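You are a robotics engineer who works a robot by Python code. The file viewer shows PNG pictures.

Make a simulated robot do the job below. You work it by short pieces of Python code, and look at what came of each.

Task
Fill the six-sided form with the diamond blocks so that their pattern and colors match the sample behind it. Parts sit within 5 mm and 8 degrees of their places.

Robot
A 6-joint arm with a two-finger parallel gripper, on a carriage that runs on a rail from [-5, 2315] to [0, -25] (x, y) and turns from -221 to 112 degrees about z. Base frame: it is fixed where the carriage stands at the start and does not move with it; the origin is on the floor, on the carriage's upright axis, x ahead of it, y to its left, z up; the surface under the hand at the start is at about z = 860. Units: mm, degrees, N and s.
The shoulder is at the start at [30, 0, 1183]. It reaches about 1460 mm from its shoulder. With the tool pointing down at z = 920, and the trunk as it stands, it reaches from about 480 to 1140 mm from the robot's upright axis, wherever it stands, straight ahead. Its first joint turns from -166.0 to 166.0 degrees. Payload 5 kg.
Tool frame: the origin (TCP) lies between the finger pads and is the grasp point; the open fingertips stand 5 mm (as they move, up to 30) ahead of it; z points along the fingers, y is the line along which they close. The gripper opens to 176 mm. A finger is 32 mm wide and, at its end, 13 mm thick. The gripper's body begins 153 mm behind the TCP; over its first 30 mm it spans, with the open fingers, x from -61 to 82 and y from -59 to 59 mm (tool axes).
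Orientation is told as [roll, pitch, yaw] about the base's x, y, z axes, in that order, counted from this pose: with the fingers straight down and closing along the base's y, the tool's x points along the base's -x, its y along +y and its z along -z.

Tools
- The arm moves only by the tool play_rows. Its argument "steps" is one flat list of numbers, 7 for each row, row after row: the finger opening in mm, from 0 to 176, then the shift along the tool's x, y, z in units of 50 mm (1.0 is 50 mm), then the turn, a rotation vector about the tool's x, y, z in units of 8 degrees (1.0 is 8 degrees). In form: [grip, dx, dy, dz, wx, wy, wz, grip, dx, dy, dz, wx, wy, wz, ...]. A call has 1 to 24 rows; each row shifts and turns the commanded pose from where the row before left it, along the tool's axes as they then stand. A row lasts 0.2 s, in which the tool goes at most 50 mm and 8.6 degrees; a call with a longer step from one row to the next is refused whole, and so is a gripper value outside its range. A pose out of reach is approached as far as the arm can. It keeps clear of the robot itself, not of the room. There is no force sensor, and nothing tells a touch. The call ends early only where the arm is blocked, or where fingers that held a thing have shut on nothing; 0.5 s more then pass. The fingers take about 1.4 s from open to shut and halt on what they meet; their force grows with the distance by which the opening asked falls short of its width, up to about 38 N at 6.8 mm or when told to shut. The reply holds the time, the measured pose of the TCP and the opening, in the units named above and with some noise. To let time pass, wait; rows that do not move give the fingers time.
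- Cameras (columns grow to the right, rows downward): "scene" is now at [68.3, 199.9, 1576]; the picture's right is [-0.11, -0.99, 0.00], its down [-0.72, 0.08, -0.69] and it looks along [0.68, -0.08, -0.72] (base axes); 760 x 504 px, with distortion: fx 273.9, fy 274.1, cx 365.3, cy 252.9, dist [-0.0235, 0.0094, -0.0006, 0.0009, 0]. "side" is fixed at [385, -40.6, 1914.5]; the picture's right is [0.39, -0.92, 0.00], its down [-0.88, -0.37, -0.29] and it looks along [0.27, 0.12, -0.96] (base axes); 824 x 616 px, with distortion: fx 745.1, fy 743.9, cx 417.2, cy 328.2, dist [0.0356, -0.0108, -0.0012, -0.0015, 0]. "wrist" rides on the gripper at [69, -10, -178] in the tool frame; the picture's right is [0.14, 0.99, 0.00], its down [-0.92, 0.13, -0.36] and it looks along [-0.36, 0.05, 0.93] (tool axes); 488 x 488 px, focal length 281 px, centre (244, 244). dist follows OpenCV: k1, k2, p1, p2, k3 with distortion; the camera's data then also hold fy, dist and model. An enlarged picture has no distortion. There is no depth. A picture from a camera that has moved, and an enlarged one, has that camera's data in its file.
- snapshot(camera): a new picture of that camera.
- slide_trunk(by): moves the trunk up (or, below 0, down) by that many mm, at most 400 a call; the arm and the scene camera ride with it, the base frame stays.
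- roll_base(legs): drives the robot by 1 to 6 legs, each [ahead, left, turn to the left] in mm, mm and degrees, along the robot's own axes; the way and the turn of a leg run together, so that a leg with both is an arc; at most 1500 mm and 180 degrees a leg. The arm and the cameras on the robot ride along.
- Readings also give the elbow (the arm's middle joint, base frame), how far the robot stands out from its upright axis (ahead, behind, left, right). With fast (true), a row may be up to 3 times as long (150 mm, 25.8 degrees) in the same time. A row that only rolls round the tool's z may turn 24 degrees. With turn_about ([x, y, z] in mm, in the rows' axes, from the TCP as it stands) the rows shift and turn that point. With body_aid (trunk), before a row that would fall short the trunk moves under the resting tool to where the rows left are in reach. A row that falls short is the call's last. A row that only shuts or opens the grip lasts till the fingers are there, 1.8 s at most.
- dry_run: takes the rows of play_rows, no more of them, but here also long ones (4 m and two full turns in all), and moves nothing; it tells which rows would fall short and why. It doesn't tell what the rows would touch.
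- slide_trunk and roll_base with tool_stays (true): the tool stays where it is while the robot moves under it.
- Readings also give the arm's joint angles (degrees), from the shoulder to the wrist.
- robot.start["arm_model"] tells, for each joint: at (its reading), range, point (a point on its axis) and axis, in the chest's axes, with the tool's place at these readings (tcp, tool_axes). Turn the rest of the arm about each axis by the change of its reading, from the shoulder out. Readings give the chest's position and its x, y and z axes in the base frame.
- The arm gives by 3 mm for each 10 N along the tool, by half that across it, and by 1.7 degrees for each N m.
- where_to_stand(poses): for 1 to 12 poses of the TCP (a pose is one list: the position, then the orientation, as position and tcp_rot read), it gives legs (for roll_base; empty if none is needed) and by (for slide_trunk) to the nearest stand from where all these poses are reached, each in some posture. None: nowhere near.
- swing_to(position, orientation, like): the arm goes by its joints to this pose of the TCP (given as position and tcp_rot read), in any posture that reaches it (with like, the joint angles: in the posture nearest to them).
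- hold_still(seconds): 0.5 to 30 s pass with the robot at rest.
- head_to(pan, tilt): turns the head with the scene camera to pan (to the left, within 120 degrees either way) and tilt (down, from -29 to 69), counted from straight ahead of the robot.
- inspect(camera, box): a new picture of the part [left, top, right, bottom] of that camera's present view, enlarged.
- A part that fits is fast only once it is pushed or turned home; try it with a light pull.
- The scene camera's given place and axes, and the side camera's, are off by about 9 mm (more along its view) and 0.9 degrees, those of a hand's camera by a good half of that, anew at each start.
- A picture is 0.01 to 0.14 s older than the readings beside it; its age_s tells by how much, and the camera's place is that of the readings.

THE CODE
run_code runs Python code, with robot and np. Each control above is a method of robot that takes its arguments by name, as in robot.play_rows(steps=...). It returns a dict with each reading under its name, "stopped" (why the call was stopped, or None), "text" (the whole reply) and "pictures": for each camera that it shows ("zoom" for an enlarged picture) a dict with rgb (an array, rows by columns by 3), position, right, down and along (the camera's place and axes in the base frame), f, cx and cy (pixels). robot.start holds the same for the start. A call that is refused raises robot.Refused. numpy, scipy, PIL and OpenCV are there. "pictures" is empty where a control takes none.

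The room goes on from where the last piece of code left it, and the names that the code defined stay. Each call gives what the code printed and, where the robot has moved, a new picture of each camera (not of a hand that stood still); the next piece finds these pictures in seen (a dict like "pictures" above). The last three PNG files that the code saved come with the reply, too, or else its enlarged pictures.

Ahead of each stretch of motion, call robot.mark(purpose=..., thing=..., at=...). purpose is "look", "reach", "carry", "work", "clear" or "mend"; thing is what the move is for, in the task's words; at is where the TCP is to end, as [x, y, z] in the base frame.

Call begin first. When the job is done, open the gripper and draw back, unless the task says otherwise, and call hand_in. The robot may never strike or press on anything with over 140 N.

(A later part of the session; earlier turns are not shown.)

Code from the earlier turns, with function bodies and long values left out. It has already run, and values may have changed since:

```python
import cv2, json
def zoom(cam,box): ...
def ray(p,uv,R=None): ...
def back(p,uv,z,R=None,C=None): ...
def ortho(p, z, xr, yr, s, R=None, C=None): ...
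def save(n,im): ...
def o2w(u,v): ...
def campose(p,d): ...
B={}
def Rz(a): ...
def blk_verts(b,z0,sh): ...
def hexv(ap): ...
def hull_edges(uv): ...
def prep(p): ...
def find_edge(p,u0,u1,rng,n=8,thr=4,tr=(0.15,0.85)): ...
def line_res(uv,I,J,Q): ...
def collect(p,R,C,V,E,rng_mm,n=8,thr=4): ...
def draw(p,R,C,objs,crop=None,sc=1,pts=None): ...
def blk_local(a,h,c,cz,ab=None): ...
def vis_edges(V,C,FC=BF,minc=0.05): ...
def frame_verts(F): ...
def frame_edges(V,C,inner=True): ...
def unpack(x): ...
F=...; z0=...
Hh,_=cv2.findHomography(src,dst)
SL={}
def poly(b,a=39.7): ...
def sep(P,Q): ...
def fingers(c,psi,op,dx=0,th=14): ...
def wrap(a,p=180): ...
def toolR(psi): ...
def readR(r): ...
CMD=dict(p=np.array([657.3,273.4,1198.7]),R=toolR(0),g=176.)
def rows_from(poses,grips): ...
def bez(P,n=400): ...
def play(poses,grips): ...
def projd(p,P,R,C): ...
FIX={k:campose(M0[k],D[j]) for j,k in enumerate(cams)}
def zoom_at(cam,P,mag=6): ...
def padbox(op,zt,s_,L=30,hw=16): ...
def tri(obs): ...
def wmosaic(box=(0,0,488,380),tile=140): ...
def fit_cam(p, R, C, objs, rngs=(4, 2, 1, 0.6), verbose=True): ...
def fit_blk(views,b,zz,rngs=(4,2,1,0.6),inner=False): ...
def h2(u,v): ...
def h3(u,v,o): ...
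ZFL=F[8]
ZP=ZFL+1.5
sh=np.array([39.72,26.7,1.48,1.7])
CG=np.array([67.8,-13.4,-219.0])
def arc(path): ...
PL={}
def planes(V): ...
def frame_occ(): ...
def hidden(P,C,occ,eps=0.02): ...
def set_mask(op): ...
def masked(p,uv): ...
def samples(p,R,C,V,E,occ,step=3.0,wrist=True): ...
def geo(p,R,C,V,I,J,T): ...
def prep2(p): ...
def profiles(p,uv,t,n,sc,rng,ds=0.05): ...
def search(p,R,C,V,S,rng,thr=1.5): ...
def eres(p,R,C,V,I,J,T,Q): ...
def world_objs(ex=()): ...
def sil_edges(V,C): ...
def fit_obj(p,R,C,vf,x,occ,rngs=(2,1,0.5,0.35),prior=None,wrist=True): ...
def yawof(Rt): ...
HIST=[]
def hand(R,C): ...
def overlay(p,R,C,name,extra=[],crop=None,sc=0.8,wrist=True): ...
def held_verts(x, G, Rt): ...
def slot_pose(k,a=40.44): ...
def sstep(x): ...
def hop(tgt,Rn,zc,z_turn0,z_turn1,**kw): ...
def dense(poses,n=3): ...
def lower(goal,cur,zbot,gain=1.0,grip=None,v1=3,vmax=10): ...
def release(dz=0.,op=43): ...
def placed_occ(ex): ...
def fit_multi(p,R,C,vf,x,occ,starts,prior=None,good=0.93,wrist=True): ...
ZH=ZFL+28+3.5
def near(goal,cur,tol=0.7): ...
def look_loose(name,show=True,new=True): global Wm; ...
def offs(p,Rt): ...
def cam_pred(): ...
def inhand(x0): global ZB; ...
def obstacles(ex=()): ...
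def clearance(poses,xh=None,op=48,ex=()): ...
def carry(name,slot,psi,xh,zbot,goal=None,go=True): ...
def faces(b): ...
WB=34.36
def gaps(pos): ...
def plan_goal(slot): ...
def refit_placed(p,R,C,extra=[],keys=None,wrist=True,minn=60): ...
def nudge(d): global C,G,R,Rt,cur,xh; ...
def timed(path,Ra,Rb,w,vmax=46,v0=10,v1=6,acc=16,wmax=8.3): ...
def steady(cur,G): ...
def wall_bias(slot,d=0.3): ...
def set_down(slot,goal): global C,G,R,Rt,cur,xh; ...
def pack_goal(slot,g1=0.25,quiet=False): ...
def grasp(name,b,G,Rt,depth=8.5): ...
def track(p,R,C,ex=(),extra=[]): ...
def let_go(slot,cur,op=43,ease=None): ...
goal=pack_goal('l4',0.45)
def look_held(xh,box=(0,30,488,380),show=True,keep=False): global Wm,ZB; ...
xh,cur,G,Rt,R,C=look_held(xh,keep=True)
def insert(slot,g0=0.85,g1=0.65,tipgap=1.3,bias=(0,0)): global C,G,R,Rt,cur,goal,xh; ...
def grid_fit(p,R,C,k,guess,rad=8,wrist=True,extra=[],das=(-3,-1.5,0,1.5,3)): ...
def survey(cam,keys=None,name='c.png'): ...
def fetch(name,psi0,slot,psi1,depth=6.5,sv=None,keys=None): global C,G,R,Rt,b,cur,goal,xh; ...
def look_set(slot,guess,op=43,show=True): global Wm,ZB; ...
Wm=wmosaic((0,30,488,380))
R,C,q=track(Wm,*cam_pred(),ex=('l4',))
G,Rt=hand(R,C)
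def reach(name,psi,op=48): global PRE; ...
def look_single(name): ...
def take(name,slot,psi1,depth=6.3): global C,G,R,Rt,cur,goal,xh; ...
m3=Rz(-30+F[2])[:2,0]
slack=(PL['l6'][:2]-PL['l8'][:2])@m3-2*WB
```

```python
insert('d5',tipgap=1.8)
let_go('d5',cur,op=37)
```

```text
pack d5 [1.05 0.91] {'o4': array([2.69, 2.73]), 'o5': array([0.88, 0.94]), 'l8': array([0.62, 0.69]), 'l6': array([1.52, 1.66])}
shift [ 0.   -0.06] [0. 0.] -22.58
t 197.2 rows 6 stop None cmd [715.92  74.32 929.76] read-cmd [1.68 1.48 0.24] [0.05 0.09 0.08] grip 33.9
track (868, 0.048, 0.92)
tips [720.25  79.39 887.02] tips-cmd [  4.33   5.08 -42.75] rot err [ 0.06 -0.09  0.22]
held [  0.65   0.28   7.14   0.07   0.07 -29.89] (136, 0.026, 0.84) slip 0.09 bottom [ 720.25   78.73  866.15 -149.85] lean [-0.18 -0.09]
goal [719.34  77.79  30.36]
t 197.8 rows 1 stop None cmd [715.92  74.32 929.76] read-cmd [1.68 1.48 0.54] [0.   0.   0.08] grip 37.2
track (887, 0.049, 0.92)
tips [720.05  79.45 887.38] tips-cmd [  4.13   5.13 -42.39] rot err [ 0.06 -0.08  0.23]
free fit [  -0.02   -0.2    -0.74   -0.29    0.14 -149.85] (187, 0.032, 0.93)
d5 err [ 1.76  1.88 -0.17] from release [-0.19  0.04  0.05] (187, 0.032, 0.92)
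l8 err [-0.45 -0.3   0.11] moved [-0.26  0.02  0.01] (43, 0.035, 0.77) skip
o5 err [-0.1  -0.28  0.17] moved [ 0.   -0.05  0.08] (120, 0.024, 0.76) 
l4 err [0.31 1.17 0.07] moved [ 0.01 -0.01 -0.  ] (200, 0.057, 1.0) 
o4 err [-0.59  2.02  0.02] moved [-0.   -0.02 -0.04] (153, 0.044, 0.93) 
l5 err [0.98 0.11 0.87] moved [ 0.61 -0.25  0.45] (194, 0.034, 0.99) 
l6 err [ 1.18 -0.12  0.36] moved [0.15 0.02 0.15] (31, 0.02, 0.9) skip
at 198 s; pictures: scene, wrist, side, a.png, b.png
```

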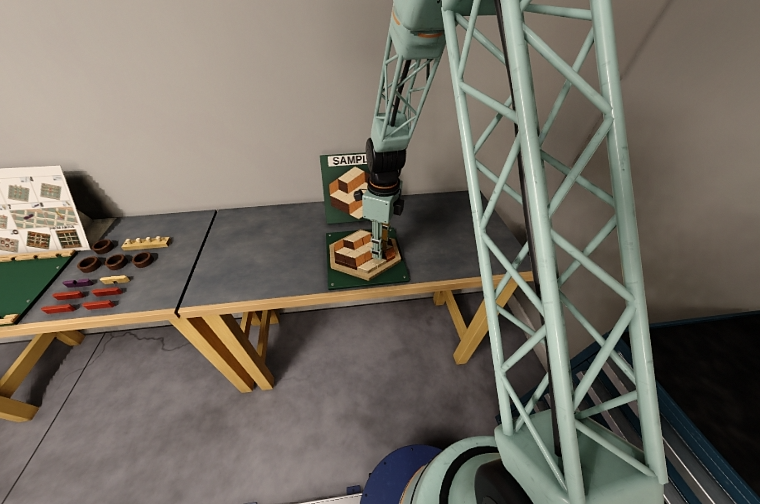

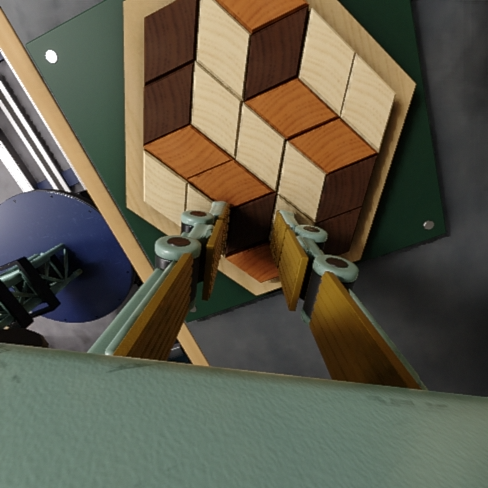

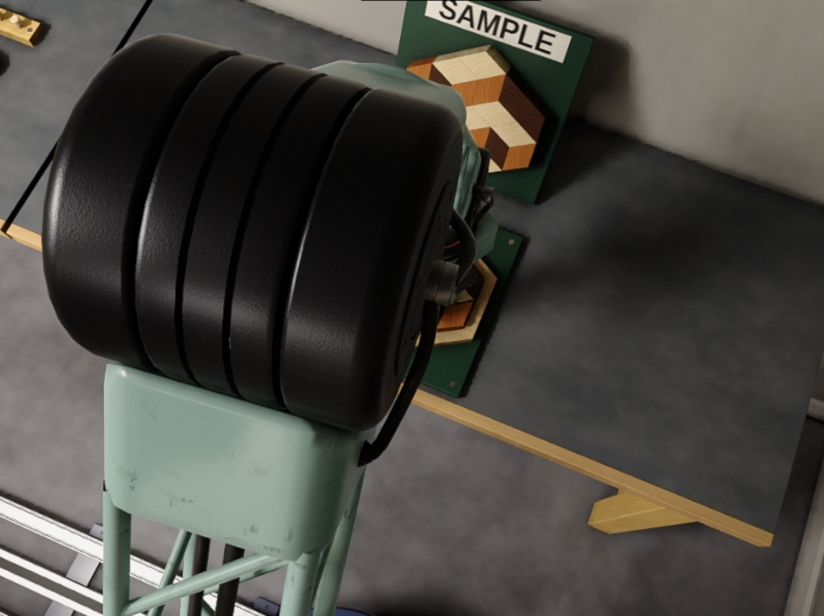

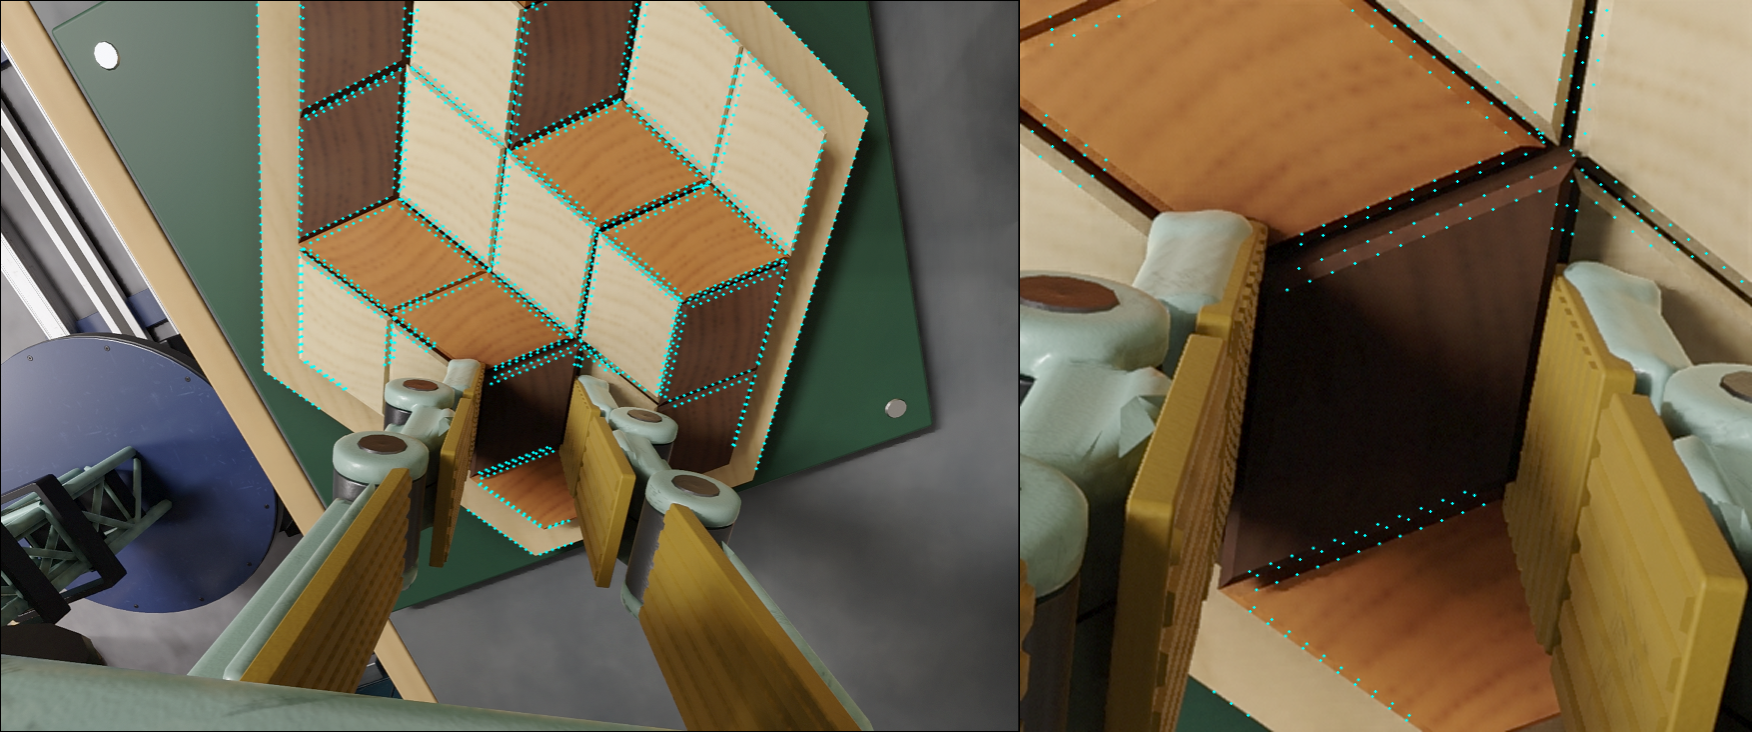

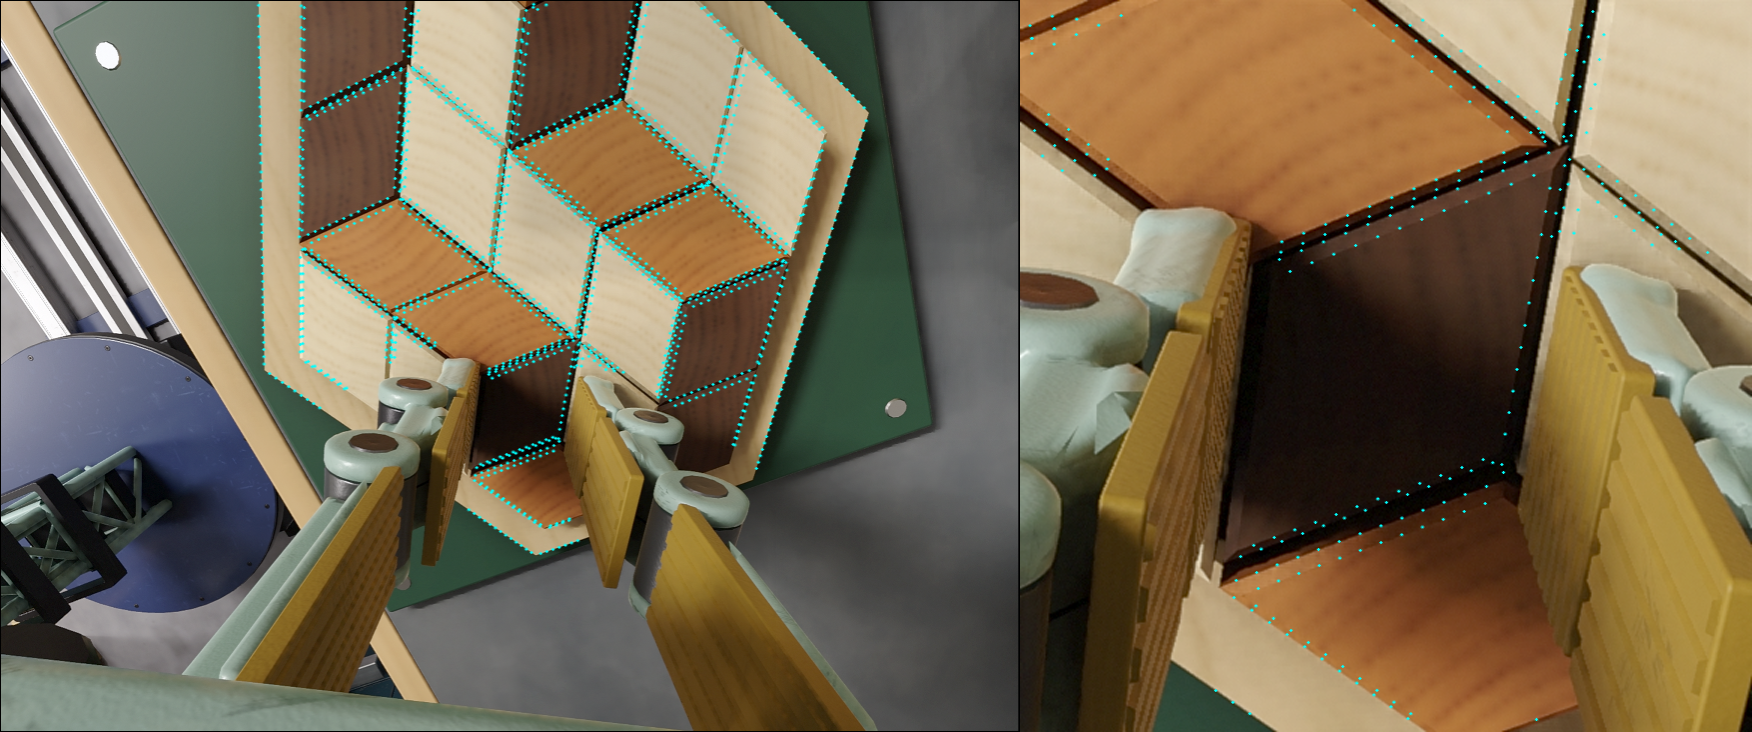

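```python
p0=CMD['p']; tgt=np.array([660,300,1180.])
path=bez([p0,p0+[0,0,130],tgt]); poses=timed(path,CMD['R'],CMD['R'],arc(path),v1=12)
robot.mark(purpose='clear',thing='filled six-sided form',at=[float(v) for v in tgt])
play(poses,list(np.interp(np.arange(len(poses)),[0,len(poses)-2],[37,176])))
zs=zoom_at('side',np.r_[F[:2],880],3.7); zc=zoom_at('scene',np.r_[F[:2],880],8)
worst=[0,0]
for k in SL:
    b,q=grid_fit(zs,*FIX['side'],k,PL[k],2,wrist=False,das=(-1,0,1))
    x,q2=fit_multi(zc,*FIX['scene'],lambda x:blk_verts(b,ZP+x[0],sh),[0.3],placed_occ(k),[(0,)],wrist=False)
    e=b-slot_pose(k,40.0); d=np.linalg.norm(e[:2]); a=wrap(e[2]); worst=np.maximum(worst,[d,abs(a)])
    print(k,'off mm %.1f deg %.1f height %.1f'%(d,a,x[0]),'vs last',(b-PL[k])[:2],q[2],q2[2])
print(worst)
o1_=ortho(zs,ZFL+27,(F[0]-120,F[0]+120),(F[1]-132,F[1]+132),2.5,*FIX['side']); o2_=ortho(zc,ZFL+27,(F[0]-120,F[0]+120),(F[1]-132,F[1]+132),2.5,*FIX['scene'])
zn=zoom('side',[380,20,580,200])
save('final.png',np.hstack([cv2.resize(o1_,(660,600)),cv2.warpPerspective(zn['rgb'],Hh,(660,600)),cv2.resize(o2_,(660,600))]))
```

```text
t 200.6 rows 11 stop None cmd [ 660.  300. 1180.] read-cmd [-0.8  0.9 -0.1] [-0.24 -0.21  0.38] grip 175.9
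l0 off mm 1.5 deg -0.0 height 0.4 vs last [0.02 0.02] 0.75 0.75
l1 off mm 1.4 deg 0.3 height 0.5 vs last [0.05 0.03] 0.74 0.83
l2 off mm 1.8 deg -0.0 height -0.1 vs last [ 1.31 -1.54] 0.56 0.54
l3 off mm 2.1 deg 0.5 height 0.4 vs last [0.02 0.25] 0.67 0.76
l4 off mm 1.3 deg 0.2 height 0.5 vs last [0.01 0.09] 0.82 0.98
l5 off mm 1.3 deg 0.9 height 0.4 vs last [0.05 0.13] 0.76 0.95
l6 off mm 1.4 deg 0.4 height 0.4 vs last [0.08 0.02] 0.71 0.94
l7 off mm 0.7 deg 0.3 height 0.4 vs last [0.05 0.24] 0.87 0.85
l8 off mm 1.1 deg 0.1 height 0.5 vs last [-0.15  0.15] 0.79 0.79
o0 off mm 1.4 deg 0.3 height 0.3 vs last [-0.31  0.24] 0.6 0.69
o1 off mm 0.6 deg -0.1 height 0.6 vs last [-0.62  0.14] 0.62 0.78
o2 off mm 1.1 deg 0.7 height 0.4 vs last [-0.27  0.13] 0.67 0.72
o3 off mm 1.9 deg -0.1 height 0.5 vs last [-0.01  0.22] 0.76 0.86
o4 off mm 2.2 deg -0.2 height 0.5 vs last [-0.08  0.18] 0.67 0.72
o5 off mm 1.2 deg 0.1 height 0.4 vs last [-0.02  0.08] 0.77 0.68
d0 off mm 1.0 deg 1.0 height 0.3 vs last [-0.01 -0.05] 0.66 0.41
d1 off mm 1.5 deg 0.2 height 0.3 vs last [0.24 0.36] 0.75 0.72
d2 off mm 1.4 deg 0.2 height 0.4 vs last [0.08 0.04] 0.68 0.84
d3 off mm 1.3 deg 0.2 height 0.4 vs last [-0.01  0.  ] 0.74 0.84
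d4 off mm 1.5 deg -0.2 height 0.5 vs last [0.05 0.26] 0.81 0.76
d5 off mm 2.1 deg -0.2 height 0.5 vs last [0.04 0.13] 0.72 0.62
[2.24 1.04]
at 201 s; pictures: scene, wrist, side, final.png
```

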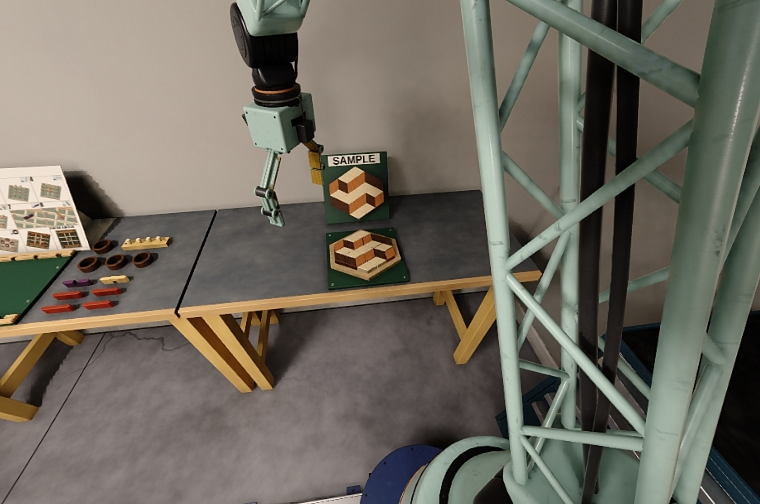

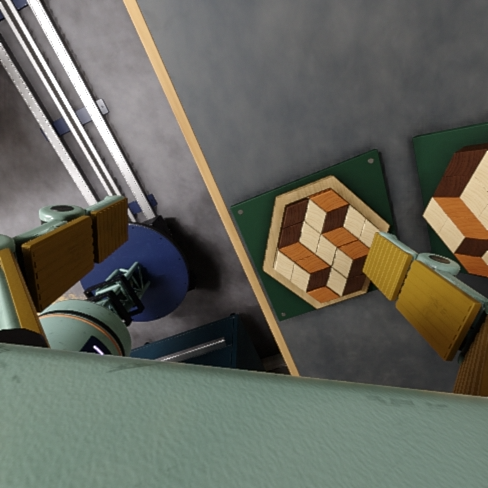

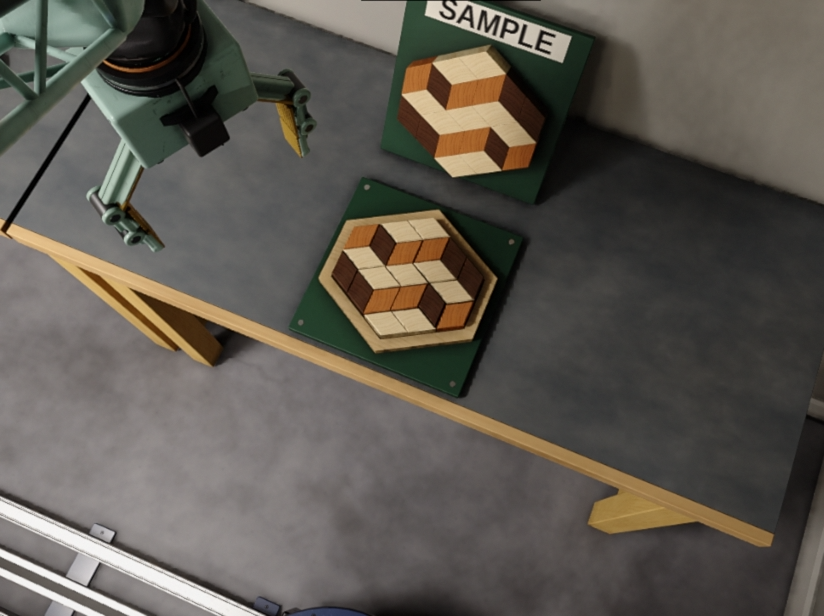

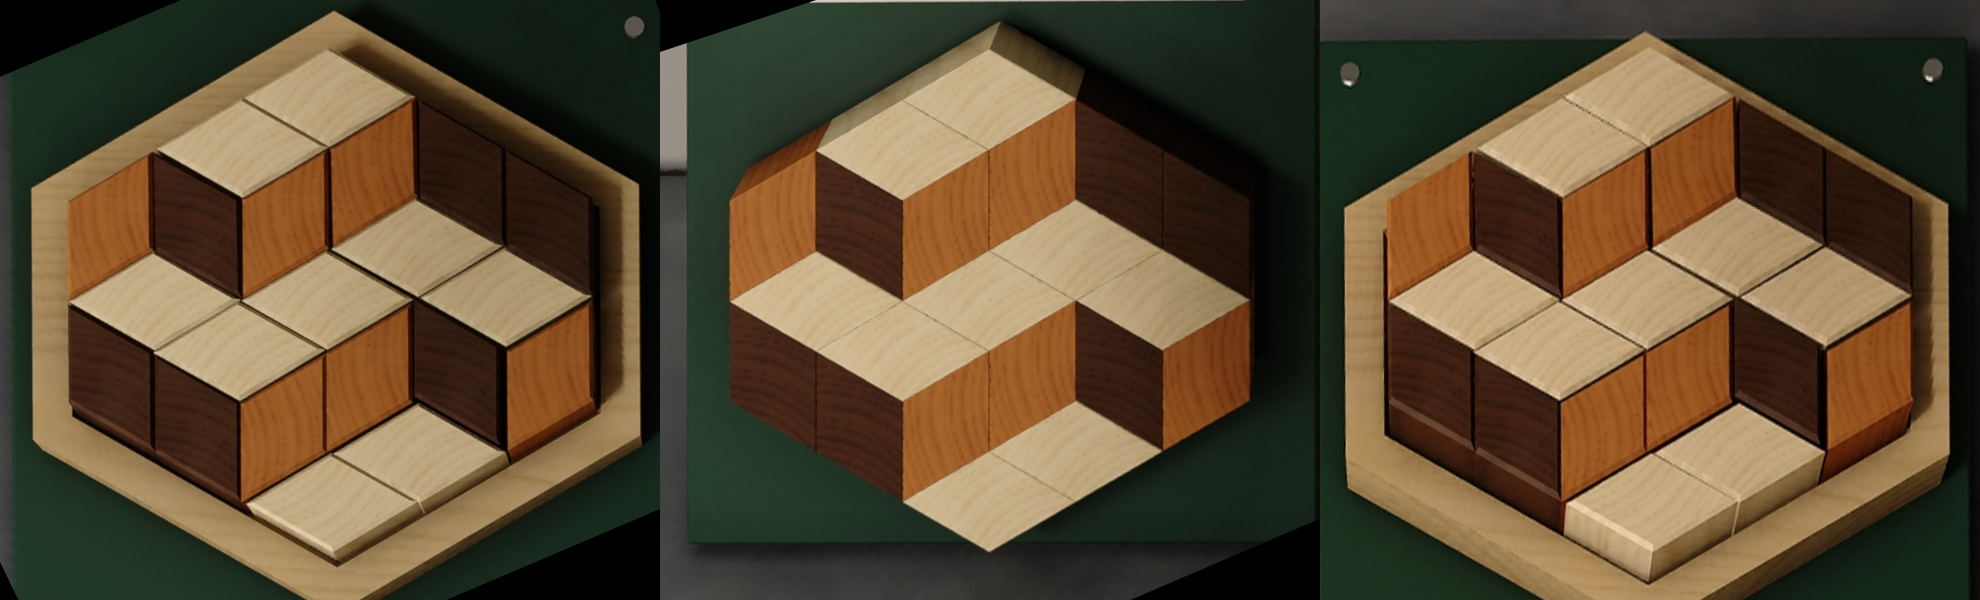

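Request:
hand_in()

```text
Handed in.
```

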